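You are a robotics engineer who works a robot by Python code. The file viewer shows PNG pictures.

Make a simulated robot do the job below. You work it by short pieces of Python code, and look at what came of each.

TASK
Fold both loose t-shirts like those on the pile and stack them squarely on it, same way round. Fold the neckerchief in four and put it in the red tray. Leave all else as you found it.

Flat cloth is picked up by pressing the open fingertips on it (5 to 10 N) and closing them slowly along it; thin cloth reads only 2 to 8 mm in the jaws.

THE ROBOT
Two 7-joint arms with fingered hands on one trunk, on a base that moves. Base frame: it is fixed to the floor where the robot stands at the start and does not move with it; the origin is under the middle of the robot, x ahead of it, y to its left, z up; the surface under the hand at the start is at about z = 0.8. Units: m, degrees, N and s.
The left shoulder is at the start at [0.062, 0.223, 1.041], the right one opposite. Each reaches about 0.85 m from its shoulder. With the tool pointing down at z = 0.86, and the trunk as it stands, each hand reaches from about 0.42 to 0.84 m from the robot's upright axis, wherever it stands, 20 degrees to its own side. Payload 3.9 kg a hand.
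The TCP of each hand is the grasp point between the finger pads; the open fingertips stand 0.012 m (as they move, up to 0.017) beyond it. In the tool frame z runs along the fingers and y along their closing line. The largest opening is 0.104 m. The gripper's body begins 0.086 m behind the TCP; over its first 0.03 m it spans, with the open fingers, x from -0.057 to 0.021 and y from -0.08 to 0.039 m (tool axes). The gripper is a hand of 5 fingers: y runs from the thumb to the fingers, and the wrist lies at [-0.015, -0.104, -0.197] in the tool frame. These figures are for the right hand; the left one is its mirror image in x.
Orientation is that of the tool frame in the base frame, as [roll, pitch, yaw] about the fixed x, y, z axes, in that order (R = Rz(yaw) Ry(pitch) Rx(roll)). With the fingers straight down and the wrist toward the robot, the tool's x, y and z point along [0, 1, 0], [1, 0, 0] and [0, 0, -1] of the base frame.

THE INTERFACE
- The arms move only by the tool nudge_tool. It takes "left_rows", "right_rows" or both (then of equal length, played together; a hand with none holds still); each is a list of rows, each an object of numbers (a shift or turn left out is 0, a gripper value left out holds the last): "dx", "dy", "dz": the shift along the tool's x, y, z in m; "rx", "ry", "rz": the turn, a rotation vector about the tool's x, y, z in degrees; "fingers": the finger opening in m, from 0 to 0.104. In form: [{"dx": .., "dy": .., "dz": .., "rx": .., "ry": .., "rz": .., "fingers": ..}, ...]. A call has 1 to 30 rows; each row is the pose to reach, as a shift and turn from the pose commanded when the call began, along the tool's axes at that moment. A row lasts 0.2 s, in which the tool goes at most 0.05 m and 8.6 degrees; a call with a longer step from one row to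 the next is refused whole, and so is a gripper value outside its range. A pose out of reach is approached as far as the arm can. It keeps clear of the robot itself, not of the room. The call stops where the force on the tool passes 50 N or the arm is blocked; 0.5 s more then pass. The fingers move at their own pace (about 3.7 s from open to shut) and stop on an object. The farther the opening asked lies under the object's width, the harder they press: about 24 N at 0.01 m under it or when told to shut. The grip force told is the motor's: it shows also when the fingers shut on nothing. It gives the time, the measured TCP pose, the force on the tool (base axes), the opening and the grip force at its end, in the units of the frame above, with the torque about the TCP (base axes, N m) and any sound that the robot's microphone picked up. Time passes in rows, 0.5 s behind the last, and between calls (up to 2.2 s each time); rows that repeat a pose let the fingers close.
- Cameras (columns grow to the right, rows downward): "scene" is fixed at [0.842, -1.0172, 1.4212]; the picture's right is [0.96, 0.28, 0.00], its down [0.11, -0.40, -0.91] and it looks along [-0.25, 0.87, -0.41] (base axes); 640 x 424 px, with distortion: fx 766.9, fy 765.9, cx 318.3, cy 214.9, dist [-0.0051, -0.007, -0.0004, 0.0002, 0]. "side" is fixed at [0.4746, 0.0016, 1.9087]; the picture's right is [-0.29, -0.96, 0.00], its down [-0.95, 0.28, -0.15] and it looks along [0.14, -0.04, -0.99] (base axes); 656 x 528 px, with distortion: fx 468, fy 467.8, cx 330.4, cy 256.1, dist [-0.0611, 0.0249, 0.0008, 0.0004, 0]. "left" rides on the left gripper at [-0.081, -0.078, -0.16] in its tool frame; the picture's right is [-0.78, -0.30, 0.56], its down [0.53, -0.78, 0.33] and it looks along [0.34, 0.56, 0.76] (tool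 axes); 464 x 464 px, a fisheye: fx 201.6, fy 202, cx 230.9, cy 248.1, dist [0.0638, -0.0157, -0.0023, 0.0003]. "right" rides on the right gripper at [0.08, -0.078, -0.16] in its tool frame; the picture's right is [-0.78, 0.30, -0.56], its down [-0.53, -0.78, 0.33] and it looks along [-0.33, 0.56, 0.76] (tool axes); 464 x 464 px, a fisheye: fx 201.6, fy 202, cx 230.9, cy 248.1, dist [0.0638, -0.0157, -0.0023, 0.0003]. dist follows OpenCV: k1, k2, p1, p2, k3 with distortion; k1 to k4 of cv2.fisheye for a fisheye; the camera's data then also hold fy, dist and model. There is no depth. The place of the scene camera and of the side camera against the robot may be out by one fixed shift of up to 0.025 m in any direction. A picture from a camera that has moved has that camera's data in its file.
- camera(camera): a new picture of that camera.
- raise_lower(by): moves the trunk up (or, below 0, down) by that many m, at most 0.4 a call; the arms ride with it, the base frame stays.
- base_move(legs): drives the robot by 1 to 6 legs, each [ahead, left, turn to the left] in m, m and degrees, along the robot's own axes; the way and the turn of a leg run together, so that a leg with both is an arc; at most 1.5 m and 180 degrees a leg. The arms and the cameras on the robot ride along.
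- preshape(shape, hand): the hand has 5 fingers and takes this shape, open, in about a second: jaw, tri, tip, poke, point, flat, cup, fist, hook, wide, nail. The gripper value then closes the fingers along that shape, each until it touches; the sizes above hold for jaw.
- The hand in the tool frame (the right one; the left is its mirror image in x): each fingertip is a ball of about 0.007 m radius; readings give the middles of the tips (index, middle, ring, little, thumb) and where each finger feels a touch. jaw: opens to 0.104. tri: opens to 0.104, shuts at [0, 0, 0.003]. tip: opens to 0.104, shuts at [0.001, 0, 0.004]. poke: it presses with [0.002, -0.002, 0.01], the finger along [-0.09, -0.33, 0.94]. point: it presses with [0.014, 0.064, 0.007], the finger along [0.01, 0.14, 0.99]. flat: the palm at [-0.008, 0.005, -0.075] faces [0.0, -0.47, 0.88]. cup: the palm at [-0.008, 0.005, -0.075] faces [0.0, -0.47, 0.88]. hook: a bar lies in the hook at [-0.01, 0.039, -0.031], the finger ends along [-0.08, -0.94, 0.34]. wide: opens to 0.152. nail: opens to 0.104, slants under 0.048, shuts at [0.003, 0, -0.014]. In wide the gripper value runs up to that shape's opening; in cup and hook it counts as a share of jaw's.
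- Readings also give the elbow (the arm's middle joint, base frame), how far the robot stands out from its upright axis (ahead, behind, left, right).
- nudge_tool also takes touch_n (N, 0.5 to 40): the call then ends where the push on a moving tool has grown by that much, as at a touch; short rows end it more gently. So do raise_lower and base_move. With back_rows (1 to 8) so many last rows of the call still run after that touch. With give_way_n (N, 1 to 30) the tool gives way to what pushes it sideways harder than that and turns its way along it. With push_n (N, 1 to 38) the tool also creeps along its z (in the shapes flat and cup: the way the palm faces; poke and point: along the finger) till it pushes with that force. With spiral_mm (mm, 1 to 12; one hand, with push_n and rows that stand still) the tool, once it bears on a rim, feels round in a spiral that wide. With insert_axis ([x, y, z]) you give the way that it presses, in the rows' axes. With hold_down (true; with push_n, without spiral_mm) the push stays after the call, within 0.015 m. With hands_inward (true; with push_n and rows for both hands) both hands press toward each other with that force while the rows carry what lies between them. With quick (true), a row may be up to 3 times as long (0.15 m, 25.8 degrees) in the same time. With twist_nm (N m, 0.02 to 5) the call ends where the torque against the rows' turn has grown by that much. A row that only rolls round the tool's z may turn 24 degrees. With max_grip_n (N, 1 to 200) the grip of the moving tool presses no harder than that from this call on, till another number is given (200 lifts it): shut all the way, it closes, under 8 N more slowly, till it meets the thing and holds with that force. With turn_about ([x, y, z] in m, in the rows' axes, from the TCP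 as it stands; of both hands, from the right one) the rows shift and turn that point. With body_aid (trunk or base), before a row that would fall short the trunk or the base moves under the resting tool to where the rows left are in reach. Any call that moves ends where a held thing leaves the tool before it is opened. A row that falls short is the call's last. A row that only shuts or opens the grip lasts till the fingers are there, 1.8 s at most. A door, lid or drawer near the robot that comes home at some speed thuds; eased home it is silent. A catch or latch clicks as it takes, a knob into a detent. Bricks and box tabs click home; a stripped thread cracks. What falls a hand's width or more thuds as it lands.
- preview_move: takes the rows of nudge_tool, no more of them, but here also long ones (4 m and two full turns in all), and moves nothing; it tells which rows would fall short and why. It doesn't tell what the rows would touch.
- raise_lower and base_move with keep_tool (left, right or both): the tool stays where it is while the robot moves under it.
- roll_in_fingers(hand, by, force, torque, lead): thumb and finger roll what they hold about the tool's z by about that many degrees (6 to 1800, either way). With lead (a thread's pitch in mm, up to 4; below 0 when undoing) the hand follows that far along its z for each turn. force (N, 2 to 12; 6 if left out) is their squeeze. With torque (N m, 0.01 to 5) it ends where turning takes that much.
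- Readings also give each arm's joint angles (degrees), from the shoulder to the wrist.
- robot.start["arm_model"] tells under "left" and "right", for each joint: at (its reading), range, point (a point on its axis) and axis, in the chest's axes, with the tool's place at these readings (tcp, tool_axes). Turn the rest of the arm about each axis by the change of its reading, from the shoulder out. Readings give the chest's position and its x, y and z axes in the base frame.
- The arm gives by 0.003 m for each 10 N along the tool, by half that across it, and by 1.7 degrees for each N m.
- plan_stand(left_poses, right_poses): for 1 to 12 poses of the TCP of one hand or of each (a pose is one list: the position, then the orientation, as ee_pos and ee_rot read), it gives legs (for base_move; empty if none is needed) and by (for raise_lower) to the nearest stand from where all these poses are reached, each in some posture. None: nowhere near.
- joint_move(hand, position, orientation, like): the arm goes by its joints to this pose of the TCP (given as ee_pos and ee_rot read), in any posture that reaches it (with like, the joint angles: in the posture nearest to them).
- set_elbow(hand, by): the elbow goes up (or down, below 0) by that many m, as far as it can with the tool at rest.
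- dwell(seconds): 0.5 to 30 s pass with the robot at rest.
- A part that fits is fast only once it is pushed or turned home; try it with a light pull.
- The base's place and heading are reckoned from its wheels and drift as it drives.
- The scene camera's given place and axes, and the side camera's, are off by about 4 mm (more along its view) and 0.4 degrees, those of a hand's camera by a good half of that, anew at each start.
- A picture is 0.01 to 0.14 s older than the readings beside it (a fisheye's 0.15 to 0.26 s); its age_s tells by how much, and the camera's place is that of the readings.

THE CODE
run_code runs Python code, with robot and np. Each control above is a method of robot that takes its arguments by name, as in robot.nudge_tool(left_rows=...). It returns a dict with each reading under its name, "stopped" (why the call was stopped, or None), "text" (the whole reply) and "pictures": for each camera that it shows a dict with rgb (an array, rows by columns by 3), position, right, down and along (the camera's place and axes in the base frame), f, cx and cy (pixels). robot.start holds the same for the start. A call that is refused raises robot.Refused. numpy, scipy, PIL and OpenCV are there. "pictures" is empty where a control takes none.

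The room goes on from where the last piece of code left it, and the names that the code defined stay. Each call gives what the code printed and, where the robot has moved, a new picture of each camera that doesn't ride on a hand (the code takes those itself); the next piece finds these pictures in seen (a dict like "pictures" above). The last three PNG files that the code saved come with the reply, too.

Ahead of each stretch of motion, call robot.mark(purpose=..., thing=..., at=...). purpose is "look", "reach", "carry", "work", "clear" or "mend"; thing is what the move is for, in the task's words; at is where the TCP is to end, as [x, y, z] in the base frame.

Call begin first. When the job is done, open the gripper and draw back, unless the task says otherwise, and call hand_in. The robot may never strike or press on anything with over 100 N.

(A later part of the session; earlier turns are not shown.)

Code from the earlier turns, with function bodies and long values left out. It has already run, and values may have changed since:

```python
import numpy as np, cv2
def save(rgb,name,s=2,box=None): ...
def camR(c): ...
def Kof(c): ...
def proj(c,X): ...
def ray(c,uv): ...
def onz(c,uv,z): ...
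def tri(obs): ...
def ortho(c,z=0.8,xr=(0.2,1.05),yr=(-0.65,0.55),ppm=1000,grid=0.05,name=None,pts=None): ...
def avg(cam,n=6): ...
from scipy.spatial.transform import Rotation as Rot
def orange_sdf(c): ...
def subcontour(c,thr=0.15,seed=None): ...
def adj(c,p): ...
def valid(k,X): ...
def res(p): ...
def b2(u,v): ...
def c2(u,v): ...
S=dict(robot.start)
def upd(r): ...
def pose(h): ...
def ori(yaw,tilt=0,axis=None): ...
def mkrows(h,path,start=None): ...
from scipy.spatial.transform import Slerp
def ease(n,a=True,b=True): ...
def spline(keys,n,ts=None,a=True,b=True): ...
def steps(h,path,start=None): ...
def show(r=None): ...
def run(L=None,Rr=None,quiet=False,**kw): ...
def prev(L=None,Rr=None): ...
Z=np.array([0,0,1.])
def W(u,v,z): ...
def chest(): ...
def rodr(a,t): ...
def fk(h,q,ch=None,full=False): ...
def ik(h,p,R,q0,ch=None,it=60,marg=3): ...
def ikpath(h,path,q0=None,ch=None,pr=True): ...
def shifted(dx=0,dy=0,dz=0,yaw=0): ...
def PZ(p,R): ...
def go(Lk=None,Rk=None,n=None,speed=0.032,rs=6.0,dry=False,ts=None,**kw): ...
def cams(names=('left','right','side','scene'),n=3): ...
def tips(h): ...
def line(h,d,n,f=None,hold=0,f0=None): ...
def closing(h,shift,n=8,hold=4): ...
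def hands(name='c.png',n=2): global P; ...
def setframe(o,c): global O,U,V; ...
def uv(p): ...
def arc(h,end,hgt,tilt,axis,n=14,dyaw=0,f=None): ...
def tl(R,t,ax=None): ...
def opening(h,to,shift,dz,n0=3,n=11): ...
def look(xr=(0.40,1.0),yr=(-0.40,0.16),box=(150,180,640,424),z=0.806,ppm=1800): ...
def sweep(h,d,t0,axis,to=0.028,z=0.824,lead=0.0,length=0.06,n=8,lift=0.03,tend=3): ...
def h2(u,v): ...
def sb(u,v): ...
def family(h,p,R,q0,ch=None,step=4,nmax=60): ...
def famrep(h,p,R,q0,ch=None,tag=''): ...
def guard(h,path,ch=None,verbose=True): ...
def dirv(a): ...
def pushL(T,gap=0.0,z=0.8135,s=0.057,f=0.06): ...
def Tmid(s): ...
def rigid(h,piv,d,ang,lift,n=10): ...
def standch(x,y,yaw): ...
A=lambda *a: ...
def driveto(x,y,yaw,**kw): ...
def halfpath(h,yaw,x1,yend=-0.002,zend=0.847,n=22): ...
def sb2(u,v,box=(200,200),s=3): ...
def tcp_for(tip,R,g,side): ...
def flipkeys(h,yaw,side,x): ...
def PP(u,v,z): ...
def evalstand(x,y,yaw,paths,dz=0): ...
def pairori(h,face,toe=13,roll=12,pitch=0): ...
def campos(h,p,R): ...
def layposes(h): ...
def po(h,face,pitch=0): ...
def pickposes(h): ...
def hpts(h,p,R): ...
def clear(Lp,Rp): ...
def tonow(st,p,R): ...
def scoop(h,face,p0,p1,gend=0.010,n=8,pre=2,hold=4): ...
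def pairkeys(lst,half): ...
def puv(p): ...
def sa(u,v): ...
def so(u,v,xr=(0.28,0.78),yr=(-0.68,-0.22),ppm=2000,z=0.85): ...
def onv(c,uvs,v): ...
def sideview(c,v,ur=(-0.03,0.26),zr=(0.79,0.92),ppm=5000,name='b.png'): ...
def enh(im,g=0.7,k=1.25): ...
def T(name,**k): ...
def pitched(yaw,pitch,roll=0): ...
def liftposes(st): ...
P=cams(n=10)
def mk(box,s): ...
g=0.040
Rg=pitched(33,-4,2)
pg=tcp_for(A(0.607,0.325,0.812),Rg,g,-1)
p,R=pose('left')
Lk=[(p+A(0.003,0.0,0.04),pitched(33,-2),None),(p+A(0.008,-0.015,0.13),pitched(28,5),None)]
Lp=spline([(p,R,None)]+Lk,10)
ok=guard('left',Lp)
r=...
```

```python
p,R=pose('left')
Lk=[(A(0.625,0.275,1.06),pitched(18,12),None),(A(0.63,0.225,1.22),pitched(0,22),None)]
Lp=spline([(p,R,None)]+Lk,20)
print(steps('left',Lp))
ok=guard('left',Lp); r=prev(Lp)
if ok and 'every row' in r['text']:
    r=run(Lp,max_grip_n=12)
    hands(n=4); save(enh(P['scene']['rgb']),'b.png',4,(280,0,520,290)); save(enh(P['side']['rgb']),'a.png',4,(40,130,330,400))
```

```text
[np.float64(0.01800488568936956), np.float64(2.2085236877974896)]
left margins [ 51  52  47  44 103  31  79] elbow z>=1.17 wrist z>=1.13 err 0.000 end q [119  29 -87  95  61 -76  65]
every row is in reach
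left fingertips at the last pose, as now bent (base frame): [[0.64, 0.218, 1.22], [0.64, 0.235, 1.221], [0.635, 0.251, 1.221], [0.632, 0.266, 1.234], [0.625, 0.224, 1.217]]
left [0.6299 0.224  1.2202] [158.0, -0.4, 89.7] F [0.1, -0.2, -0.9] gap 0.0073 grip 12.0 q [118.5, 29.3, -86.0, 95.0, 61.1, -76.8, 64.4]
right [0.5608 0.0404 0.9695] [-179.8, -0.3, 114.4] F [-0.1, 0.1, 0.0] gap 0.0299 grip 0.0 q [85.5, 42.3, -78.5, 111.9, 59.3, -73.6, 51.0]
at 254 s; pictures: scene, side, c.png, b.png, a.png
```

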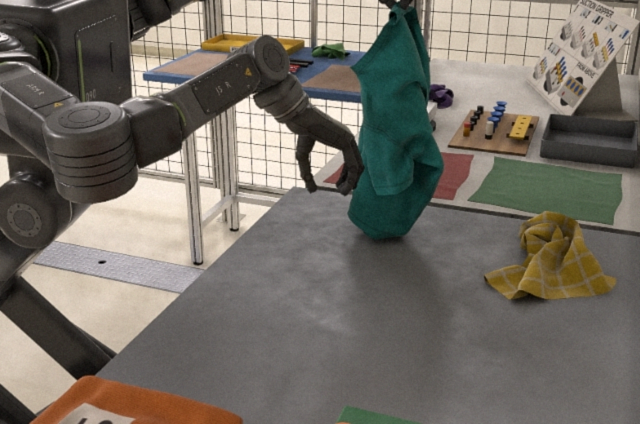

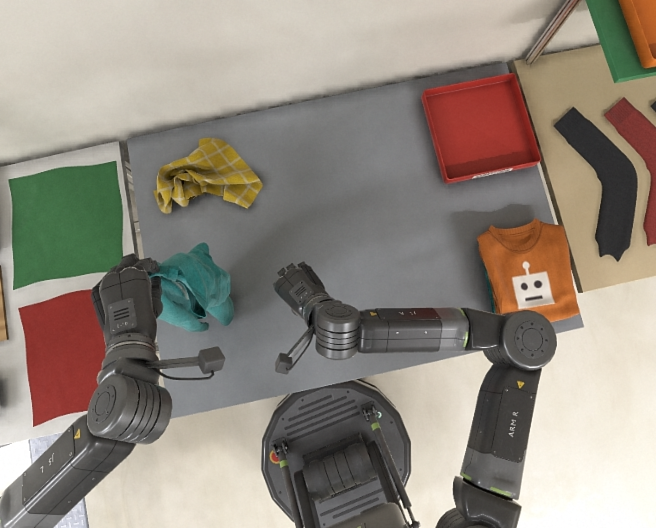

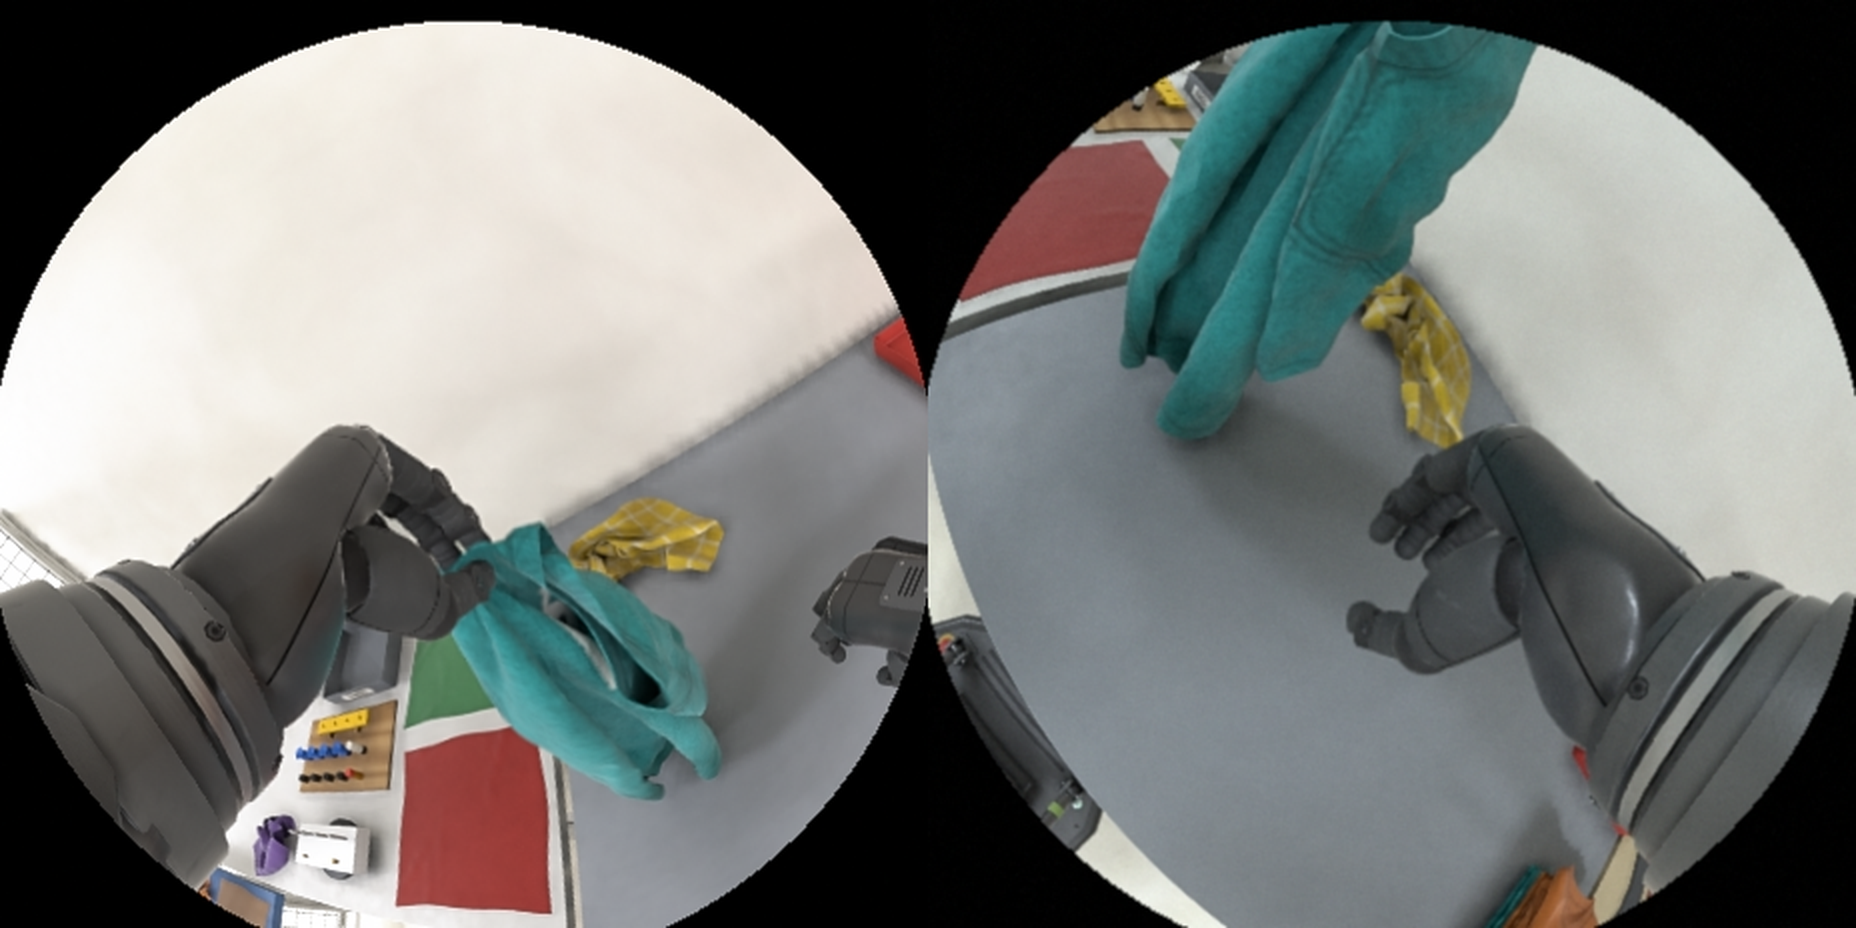

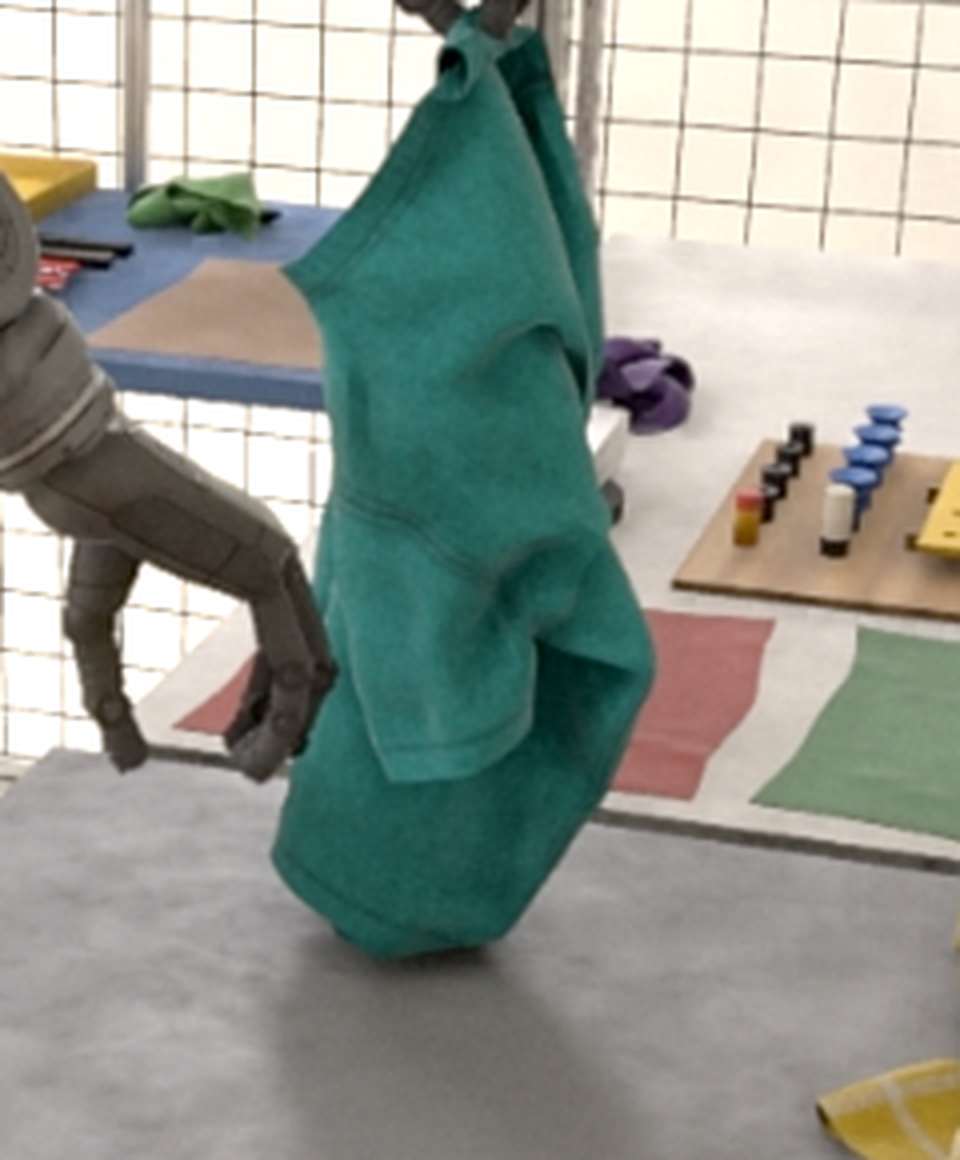

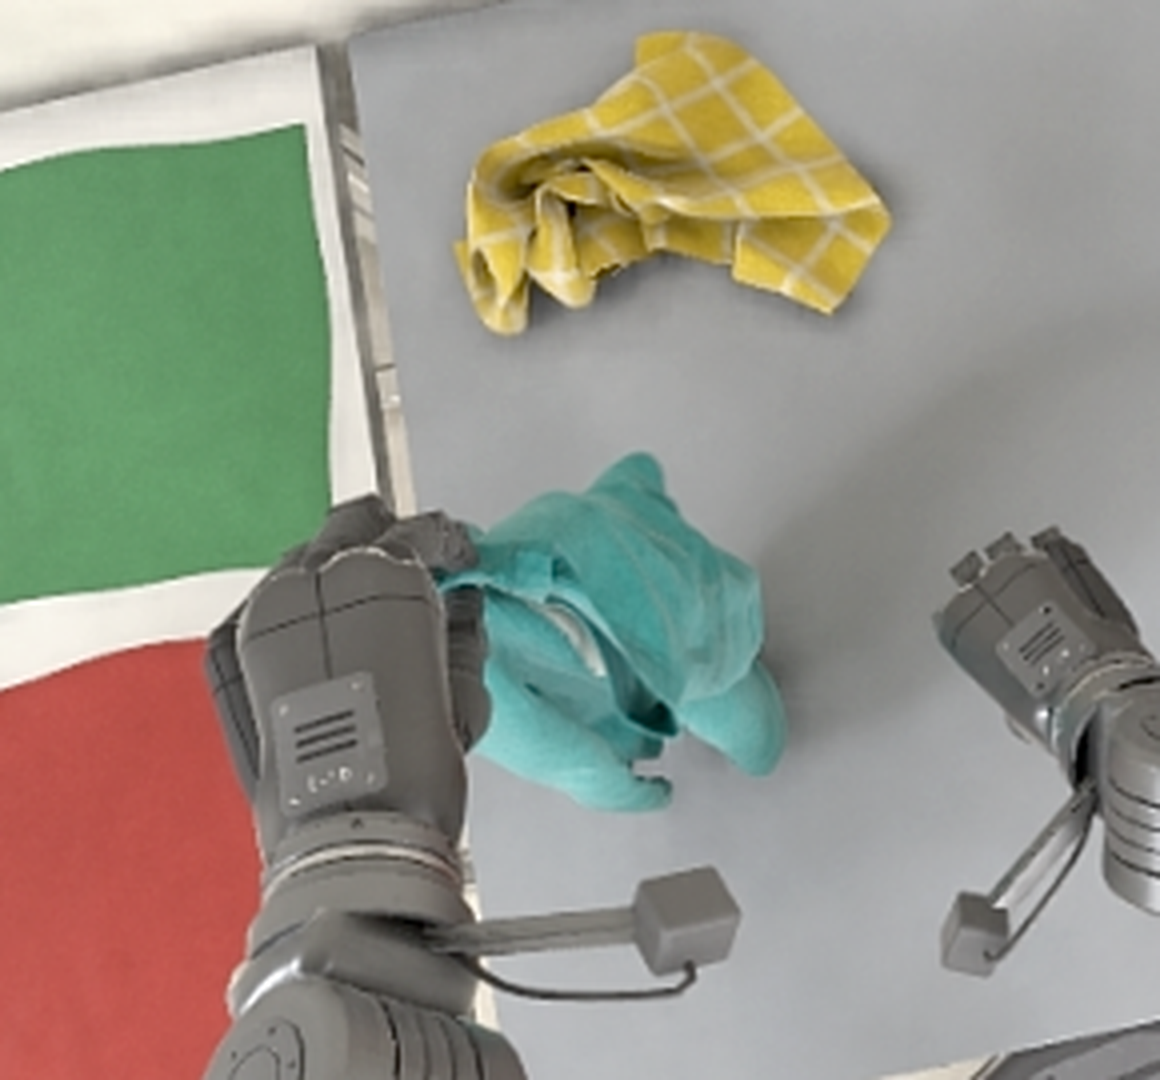

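```python
P=cams(n=8)
save(enh(P['right']['rgb'],0.65,1.35),'a.png',5,(85,0,315,230))
save(enh(P['left']['rgb']),'b.png',7,(215,250,375,410))
save(enh(P['side']['rgb']),'c.png',10,(145,235,245,340))
```

```text
at 255 s; pictures: a.png, b.png, c.png
```

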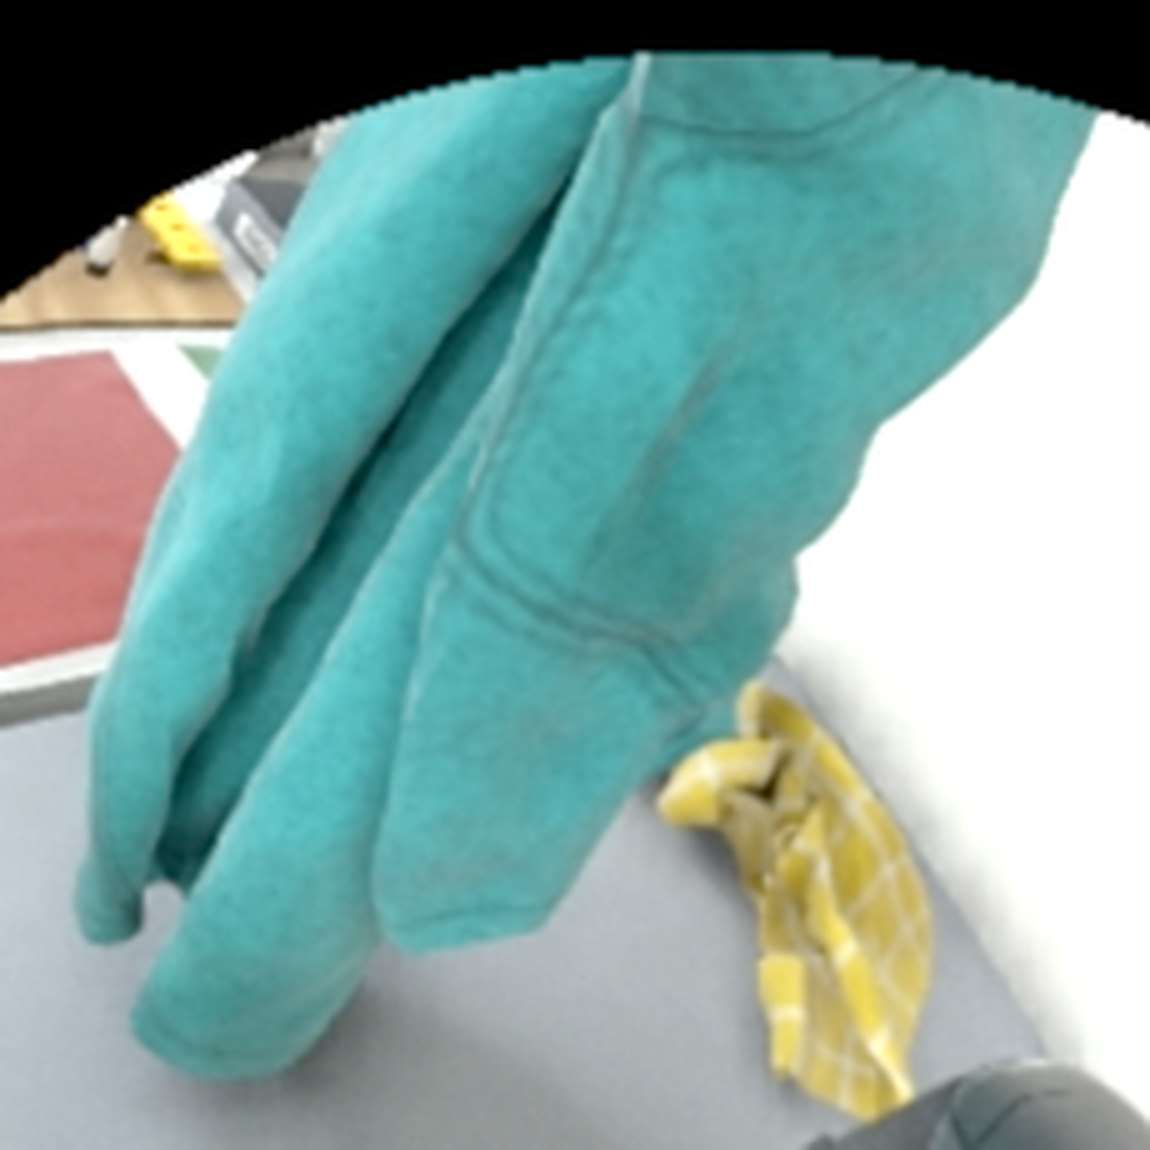

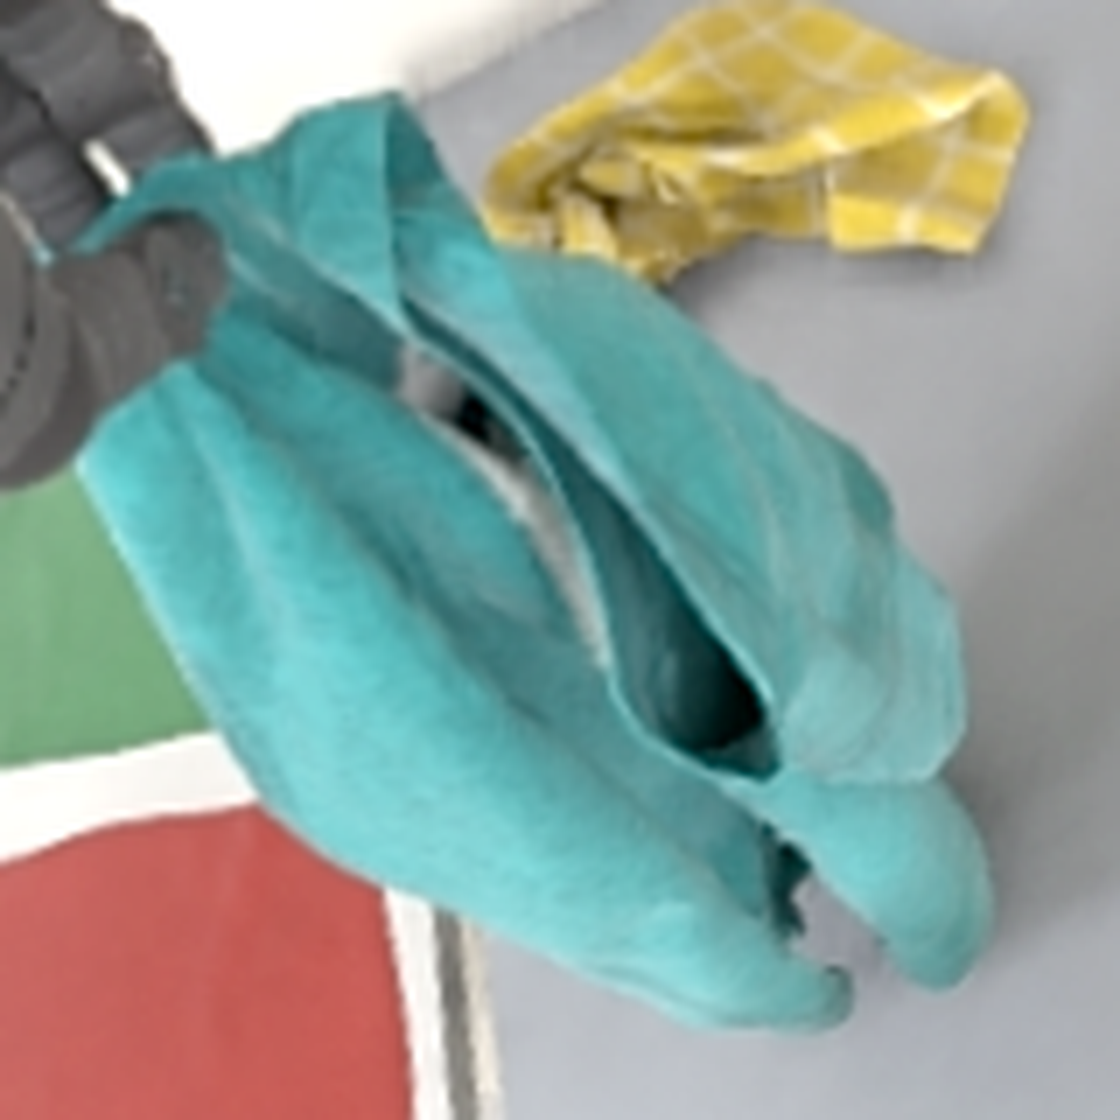

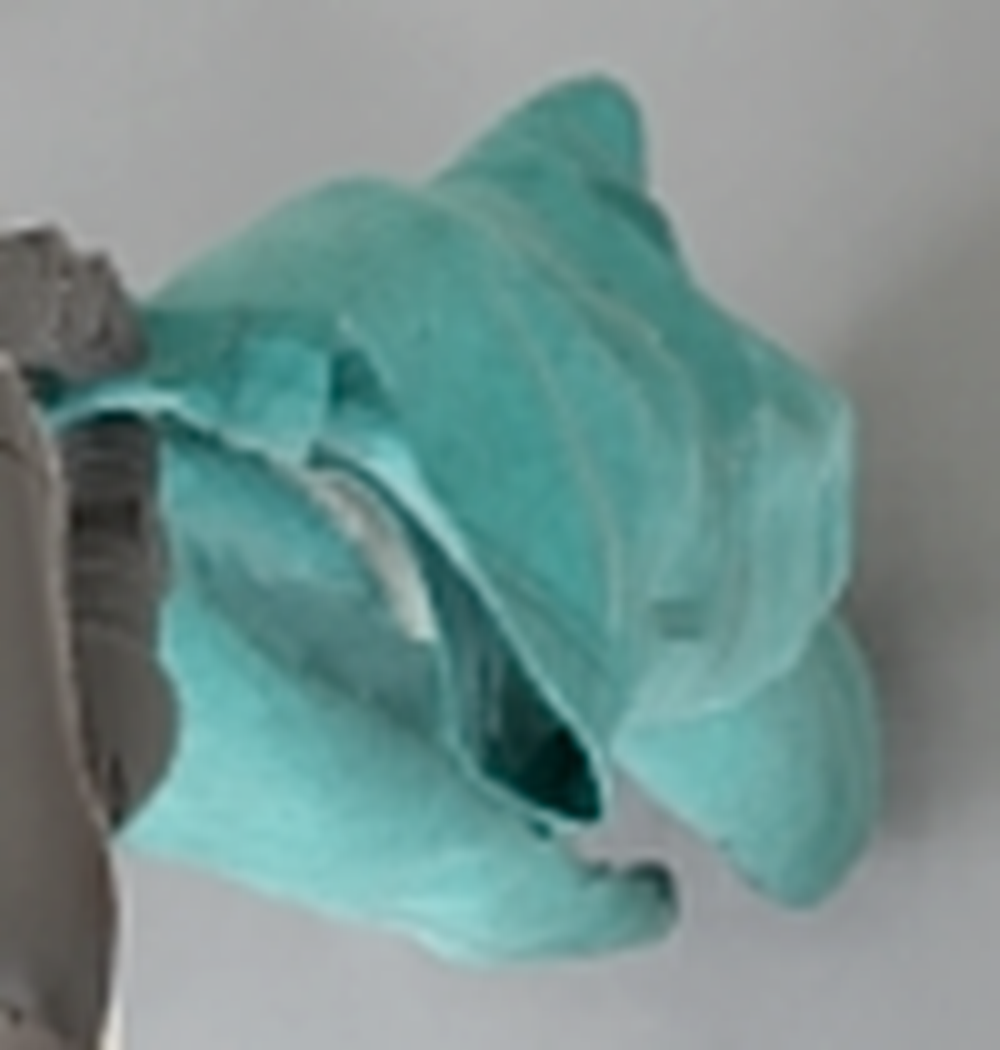

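```python
ra=mk((85,0),5); la=mk((215,250),7); sda=mk((145,235),10); sca=mk((280,0),4)
T('tip2',l=(772,778),sd=(600,820),sc=(282,270))
T('base2',r=(640,118),sc=(308,297))
T('seam edge',r=(455,555),sc=(334,492))
T('seam in',r=(690,690),sc=(485,580))
T('seam mid',r=(600,630),sc=(410,522))
T('cuff top',r=(410,952),sc=(388,780))
T('hem',r=(135,1020),sc=(273,855),sd=(800,908),l=(940,988))
T('lobe',r=(105,942),sd=(670,905),l=(848,1000))
T('tip1',l=(395,95),sd=(345,320))
print(pose('left')[0])
```

```text
tip2 [0.559 0.191 1.125] [array([-0.5,  3.2]), array([ 0.9, -1.5]), array([ 0.6, -0.6])]
base2 [0.568 0.195 1.112] [array([ 0.4, -1. ]), array([-0. ,  0.5])]
seam edge [0.581 0.194 1.031] [array([ 0.1, -0.2]), array([-0.1,  0.1])]
seam in [0.649 0.174 1.005] [array([ 0.2, -0.3]), array([-0.1,  0.2])]
seam mid [0.615 0.182 1.023] [array([ 1.2, -2.2]), array([-0.7,  1.3])]
cuff top [0.611 0.177 0.91 ] [array([ 0.3, -0.5]), array([-0.3,  0.3])]
hem [0.554 0.221 0.85 ] [array([-1.2, -0.4]), array([ 1.3, -0.4]), array([ 1.1, -1.9]), array([0.2, 2. ])]
lobe [0.562 0.251 0.847] [array([ 0.7, -0.4]), array([ 0.6, -1.4]), array([-0.4,  2. ])]
tip1 [0.63  0.186 1.219] [array([-2.2,  0.9]), array([ 1.4, -0.4])]
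[0.6299 0.224  1.2202]
at 255 s; pictures: none, as the robot has not moved
```

```python
def shake(th,down=15,h='right'):
    z=dirv(th)*np.cos(np.radians(down))-Z*np.sin(np.radians(down)); y=dirv(th-90) if h=='right' else dirv(th+90)
    return Rot.from_matrix(np.c_[np.cross(y,z),y,z])
pl,Rl=pose('left'); dl=A(0.0,-0.10,0.03); rot=Rot.from_euler('z',28,degrees=True)
edge=pl+dl+rot.apply(A(0.578,0.197,1.052)-pl); print(edge)
Lk=[(pl+dl,rot*Rl,None)]
for th in (15,25):
    Rk=[(edge-dirv(th)*0.075+A(0,-0.06,-0.02),Slerp([0,1],Rot.concatenate([pose('right')[1],shake(th)]))(0.7),0.042),(edge-dirv(th)*0.055,shake(th),0.042)]
    Lp=spline([(pl,Rl,None)]+Lk,22); Rp=spline([(*pose('right'),None)]+Rk,22,[0,0.68,1])
    print(steps('left',Lp),steps('right',Rp),clear(Lp,Rp).min())
    print(guard('left',Lp),guard('right',Rp+[(edge+dirv(th)*0.03,shake(th),None)]))
    _=ikpath('right',[Rp[-1]])
```

```text
[0.5968 0.0758 1.082 ]
[np.float64(0.005791900735566823), np.float64(1.55333773445693)] [np.float64(0.014127204000281578), np.float64(6.7516398474745705)] 0.135
left margins [ 44  21  54  50 102  16  88] elbow z>=1.28 wrist z>=1.36 err 0.000 end q [126  -2 -93  67  62 -99  84]
right margins [ 85  25  69   3 105   4  33] elbow z>=0.90 wrist z>=1.12 err 0.013 end q [  54    7  -55  108  -33 -109  139]
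True False
right [0.544 0.062 1.082] [  40    3  -51  125  -49 -112  123] err 0.000 0 elb [ 0.3 -0.1  0.9]
[np.float64(0.005791900735566823), np.float64(1.55333773445693)] [np.float64(0.014652580716829044), np.float64(6.355736270590193)] 0.135
left margins [ 44  21  54  50 102  16  88] elbow z>=1.28 wrist z>=1.36 err 0.000 end q [126  -2 -93  67  62 -99  84]
right margins [ 85  33  69   3 105  10  39] elbow z>=0.90 wrist z>=1.12 err 0.015 end q [ 49  10 -49 114 -29 -99 133]
True False
right [0.547 0.053 1.082] [  48   18  -55  132  -29 -112  134] err 0.000 0 elb [ 0.33 -0.18  0.94]
at 255 s; pictures: none, as the robot has not moved
```

```python
def trial(P1,rz,pit,th,down,pr=False):
    rot=Rot.from_euler('z',rz,degrees=True); edge=P1+rot.apply(A(0.578,0.197,1.052)-pl)
    Rs=shake(th,down); ax=Rs.apply([0,0,1])
    Lk=[(P1,pitched(rz,pit),None)]
    Rk=[(edge-ax*0.075+A(0,-0.06,-0.02),Slerp([0,1],Rot.concatenate([pose('right')[1],Rs]))(0.7),0.042),(edge-ax*0.055,Rs,0.042)]
    Lp=spline([(pl,Rl,None)]+Lk,22); Rp=spline([(*pose('right'),None)]+Rk,22,[0,0.68,1])
    print(np.round(P1,2),rz,pit,th,down,'clear',clear(Lp,Rp).min())
    guard('left',Lp); guard('right',Rp+[(edge+ax*0.03,Rs,None)])
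    return Lp,Rp
for a in [(A(0.73,0.12,1.25),25,35,20,30),(A(0.73,0.12,1.25),35,35,35,30),(A(0.76,0.10,1.25),35,40,35,25),(A(0.72,0.16,1.25),40,35,45,30),(A(0.76,0.05,1.25),30,40,30,35)]:
    trial(*a)
```

```text
[0.73 0.12 1.25] 25 35 20 30 clear 0.022
left margins [ 51  14  52  46 103  31  94] elbow z>=1.28 wrist z>=1.35 err 0.000 end q [118  -9 -95  48  45 -83  78]
right margins [ 82  38  69  26 105   4  15] elbow z>=1.08 wrist z>=1.15 err 0.000 end q [  77   15  -69   89    6 -100  148]
[0.73 0.12 1.25] 35 35 35 30 clear 0.021
left margins [ 50   3  51  28 103  26  92] elbow z>=1.28 wrist z>=1.35 err 0.000 end q [117 -20 -95  30  42 -87  76]
right margins [ 85  47  69  29 104  21  31] elbow z>=1.08 wrist z>=1.15 err 0.000 end q [ 77  24 -69  94  12 -84 141]
[0.76 0.1  1.25] 35 40 35 25 clear 0.018
left margins [ 51   3  50  29 103  30  93] elbow z>=1.26 wrist z>=1.33 err 0.020 end q [111 -20 -85  31  24 -85  76]
right margins [ 85  48  69  33 104  30  31] elbow z>=1.06 wrist z>=1.14 err 0.000 end q [ 74  25 -65  90   7 -76 141]
[0.72 0.16 1.25] 40 35 45 30 clear 0.02
left margins [ 49  10  49  38 103  22  90] elbow z>=1.28 wrist z>=1.35 err 0.000 end q [119 -13 -98  40  45 -93  80]
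right margins [ 84  45  69  32 104  30  36] elbow z>=1.07 wrist z>=1.15 err 0.000 end q [ 76  22 -68  94  15 -76 136]
[0.76 0.05 1.25] 30 40 30 35 clear -0.006
left margins [ 51   3  52  32 103  32  94] elbow z>=1.27 wrist z>=1.32 err 0.036 end q [111 -20 -85  34  25 -82  77]
right margins [ 84  52  69  33 103  22  35] elbow z>=1.09 wrist z>=1.17 err 0.000 end q [ 80  29 -69  90  18 -83 137]
at 255 s; pictures: none, as the robot has not moved
```

```python
Lp,Rp=trial(A(0.715,0.165,1.25),34,35,38,22)
print(steps('left',Lp),steps('right',Rp))
r=prev(Lp,Rp)
if 'every row' in r['text']:
    robot.mark(purpose='reach',thing='teal t-shirt (its other shoulder)',at=list(map(float,Rp[-1][0])))
    r=run(Lp,Rp,max_grip_n=12)
    hands(n=5); save(enh(P['scene']['rgb']),'b.png',4,(300,0,560,290)); save(enh(P['side']['rgb']),'a.png',5,(120,170,330,370))
```

```text
[0.72 0.16 1.25] 34 35 38 22 clear 0.046
left margins [ 50  17  50  50 103  23  90] elbow z>=1.28 wrist z>=1.35 err 0.000 end q [120  -6 -97  53  45 -92  82]
right margins [ 85  42  69  25 105  23  26] elbow z>=1.05 wrist z>=1.13 err 0.000 end q [ 72  19 -67  96   2 -82 146]
[np.float64(0.005977830667832932), np.float64(2.0288345286187024)] [np.float64(0.01509739199380147), np.float64(5.631299568570942)]
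every row is in reach
left fingertips at the last pose, as now bent (base frame): [[0.727, 0.167, 1.252], [0.717, 0.18, 1.253], [0.703, 0.191, 1.252], [0.691, 0.2, 1.264], [0.713, 0.162, 1.246]]
right fingertips at the last pose, as now bent (base frame): [[0.665, 0.069, 1.107], [0.66, 0.066, 1.091], [0.653, 0.059, 1.077], [0.64, 0.047, 1.067], [0.635, 0.103, 1.101]]
left [0.7143 0.166  1.2499] [145.0, 0.1, 123.9] F [-0.2, -0.3, -1.0] gap 0.0073 grip 11.8 q [118.6, -5.2, -94.2, 54.6, 42.3, -93.3, 81.4]
right [0.6464 0.0833 1.1028] [180.0, -68.1, 38.1] F [-0.5, -0.2, -0.5] gap 0.0413 grip 0.0 q [71.0, 28.1, -63.2, 115.3, 6.0, -92.5, 144.0]
at 261 s; pictures: scene, side, c.png, b.png, a.png
```

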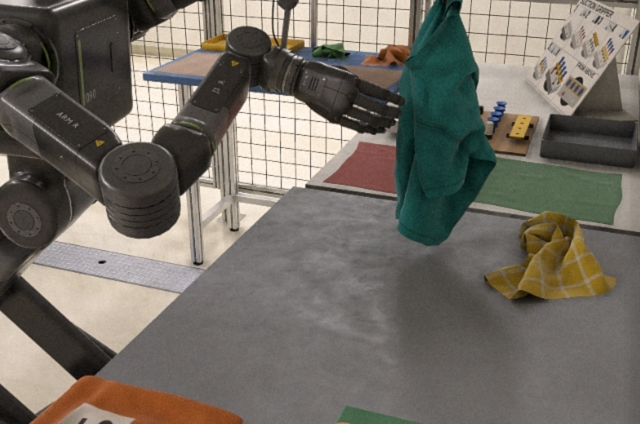

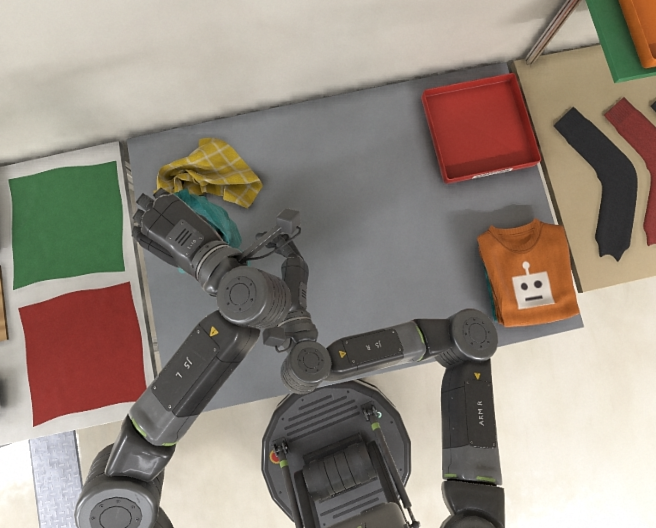

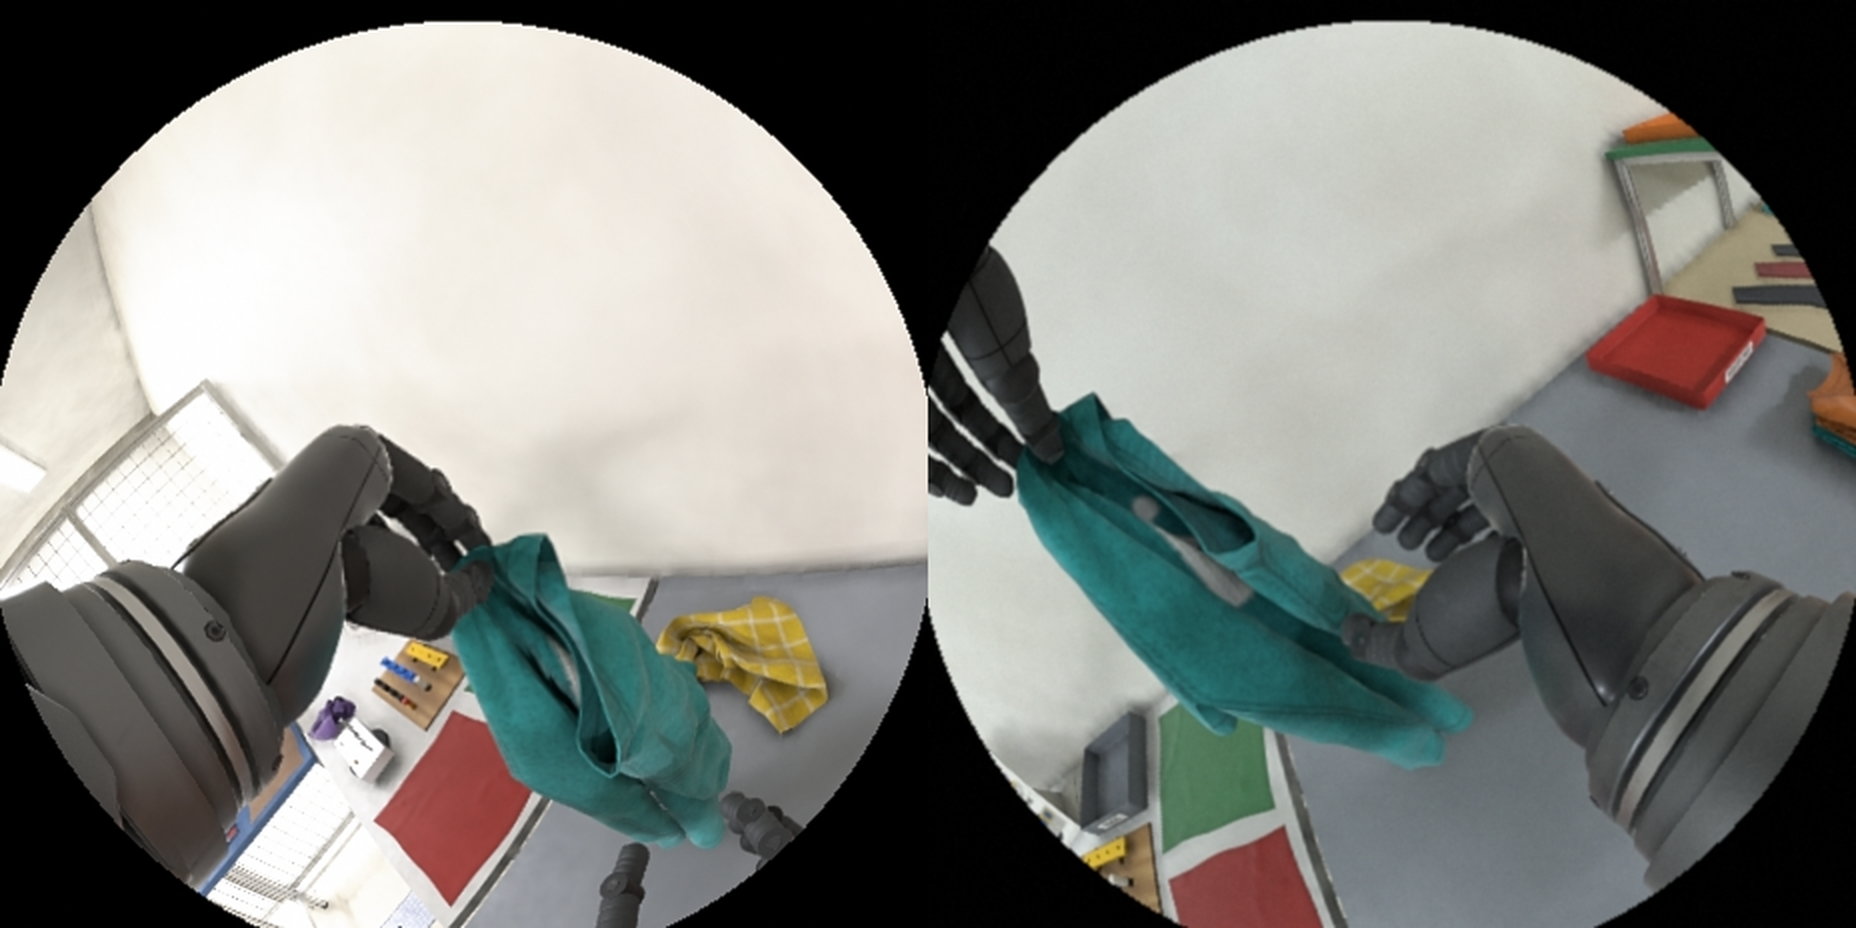

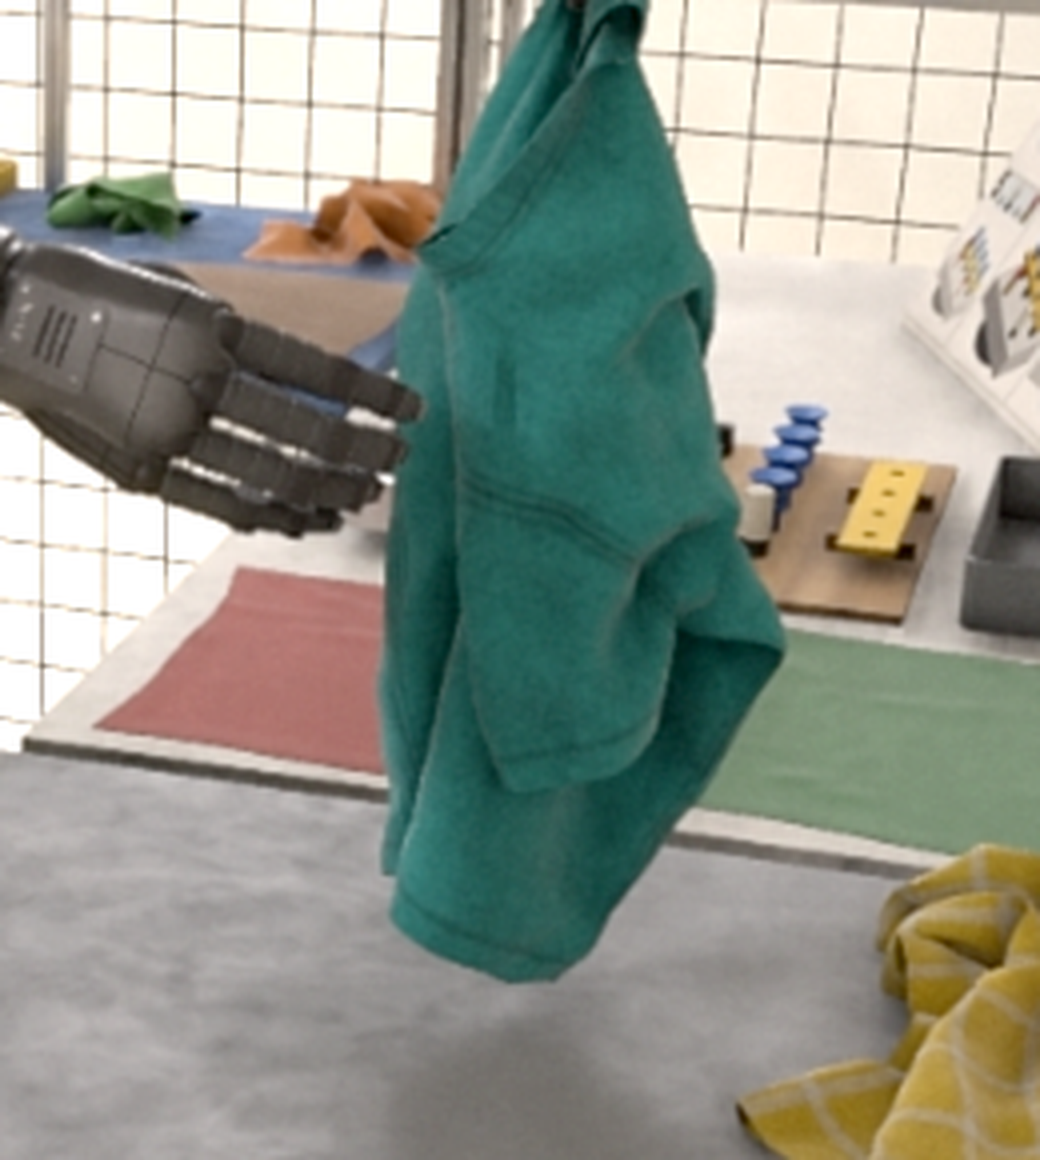

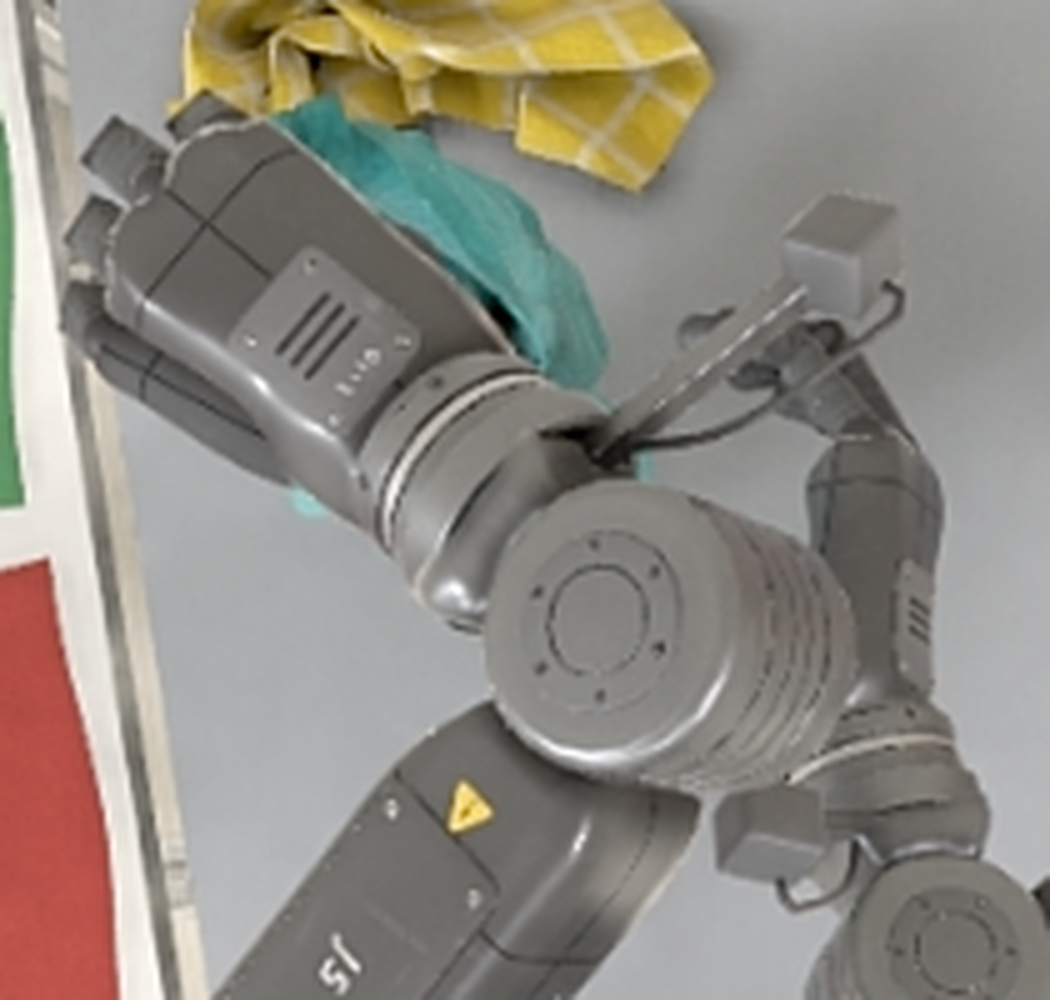

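```python
save(enh(P['right']['rgb'],0.6,1.4),'a.png',7,(100,220,290,395))
save(enh(P['left']['rgb']),'b.png',7,(250,300,410,440))
sca=mk((300,0),4); ra=mk((100,220),7); la=mk((250,300),7)
X=T('tip2',l=((610/2-250)*7,(775/2-300)*7),sc=(418,243),r=(((1243-928)/2-100)*7,(545/2-220)*7))
for q in [(437,272),(448,370),(460,478),(465,620)]:
    d=ray(P['scene'],sca(*q))[0]; o=P['scene']['position']
    print(q,[ (np.round(o+d*(y-o[1])/d[1],3).tolist(), np.round((proj(P['right'],o+d*(y-o[1])/d[1])[0]-(100,220))*7).tolist()) for y in (0.11,0.125,0.14)])
```

```text
tip2 [0.66  0.117 1.158] [array([-3.3,  1.7]), array([1.4, 0.3]), array([ 2.1, -1.9])]
(437, 272) [([0.667, 0.11, 1.15], [488.0, 328.0]), ([0.664, 0.125, 1.146], [430.0, 429.0]), ([0.662, 0.14, 1.142], [376.0, 528.0])]
(448, 370) [([0.673, 0.11, 1.113], [649.0, 450.0]), ([0.67, 0.125, 1.109], [600.0, 540.0]), ([0.668, 0.14, 1.104], [552.0, 627.0])]
(460, 478) [([0.679, 0.11, 1.071], [791.0, 554.0]), ([0.677, 0.125, 1.067], [749.0, 633.0]), ([0.675, 0.14, 1.062], [707.0, 708.0])]
(465, 620) [([0.684, 0.11, 1.015], [945.0, 669.0]), ([0.682, 0.125, 1.009], [909.0, 736.0]), ([0.68, 0.14, 1.003], [874.0, 800.0])]
at 261 s; pictures: a.png, b.png
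```

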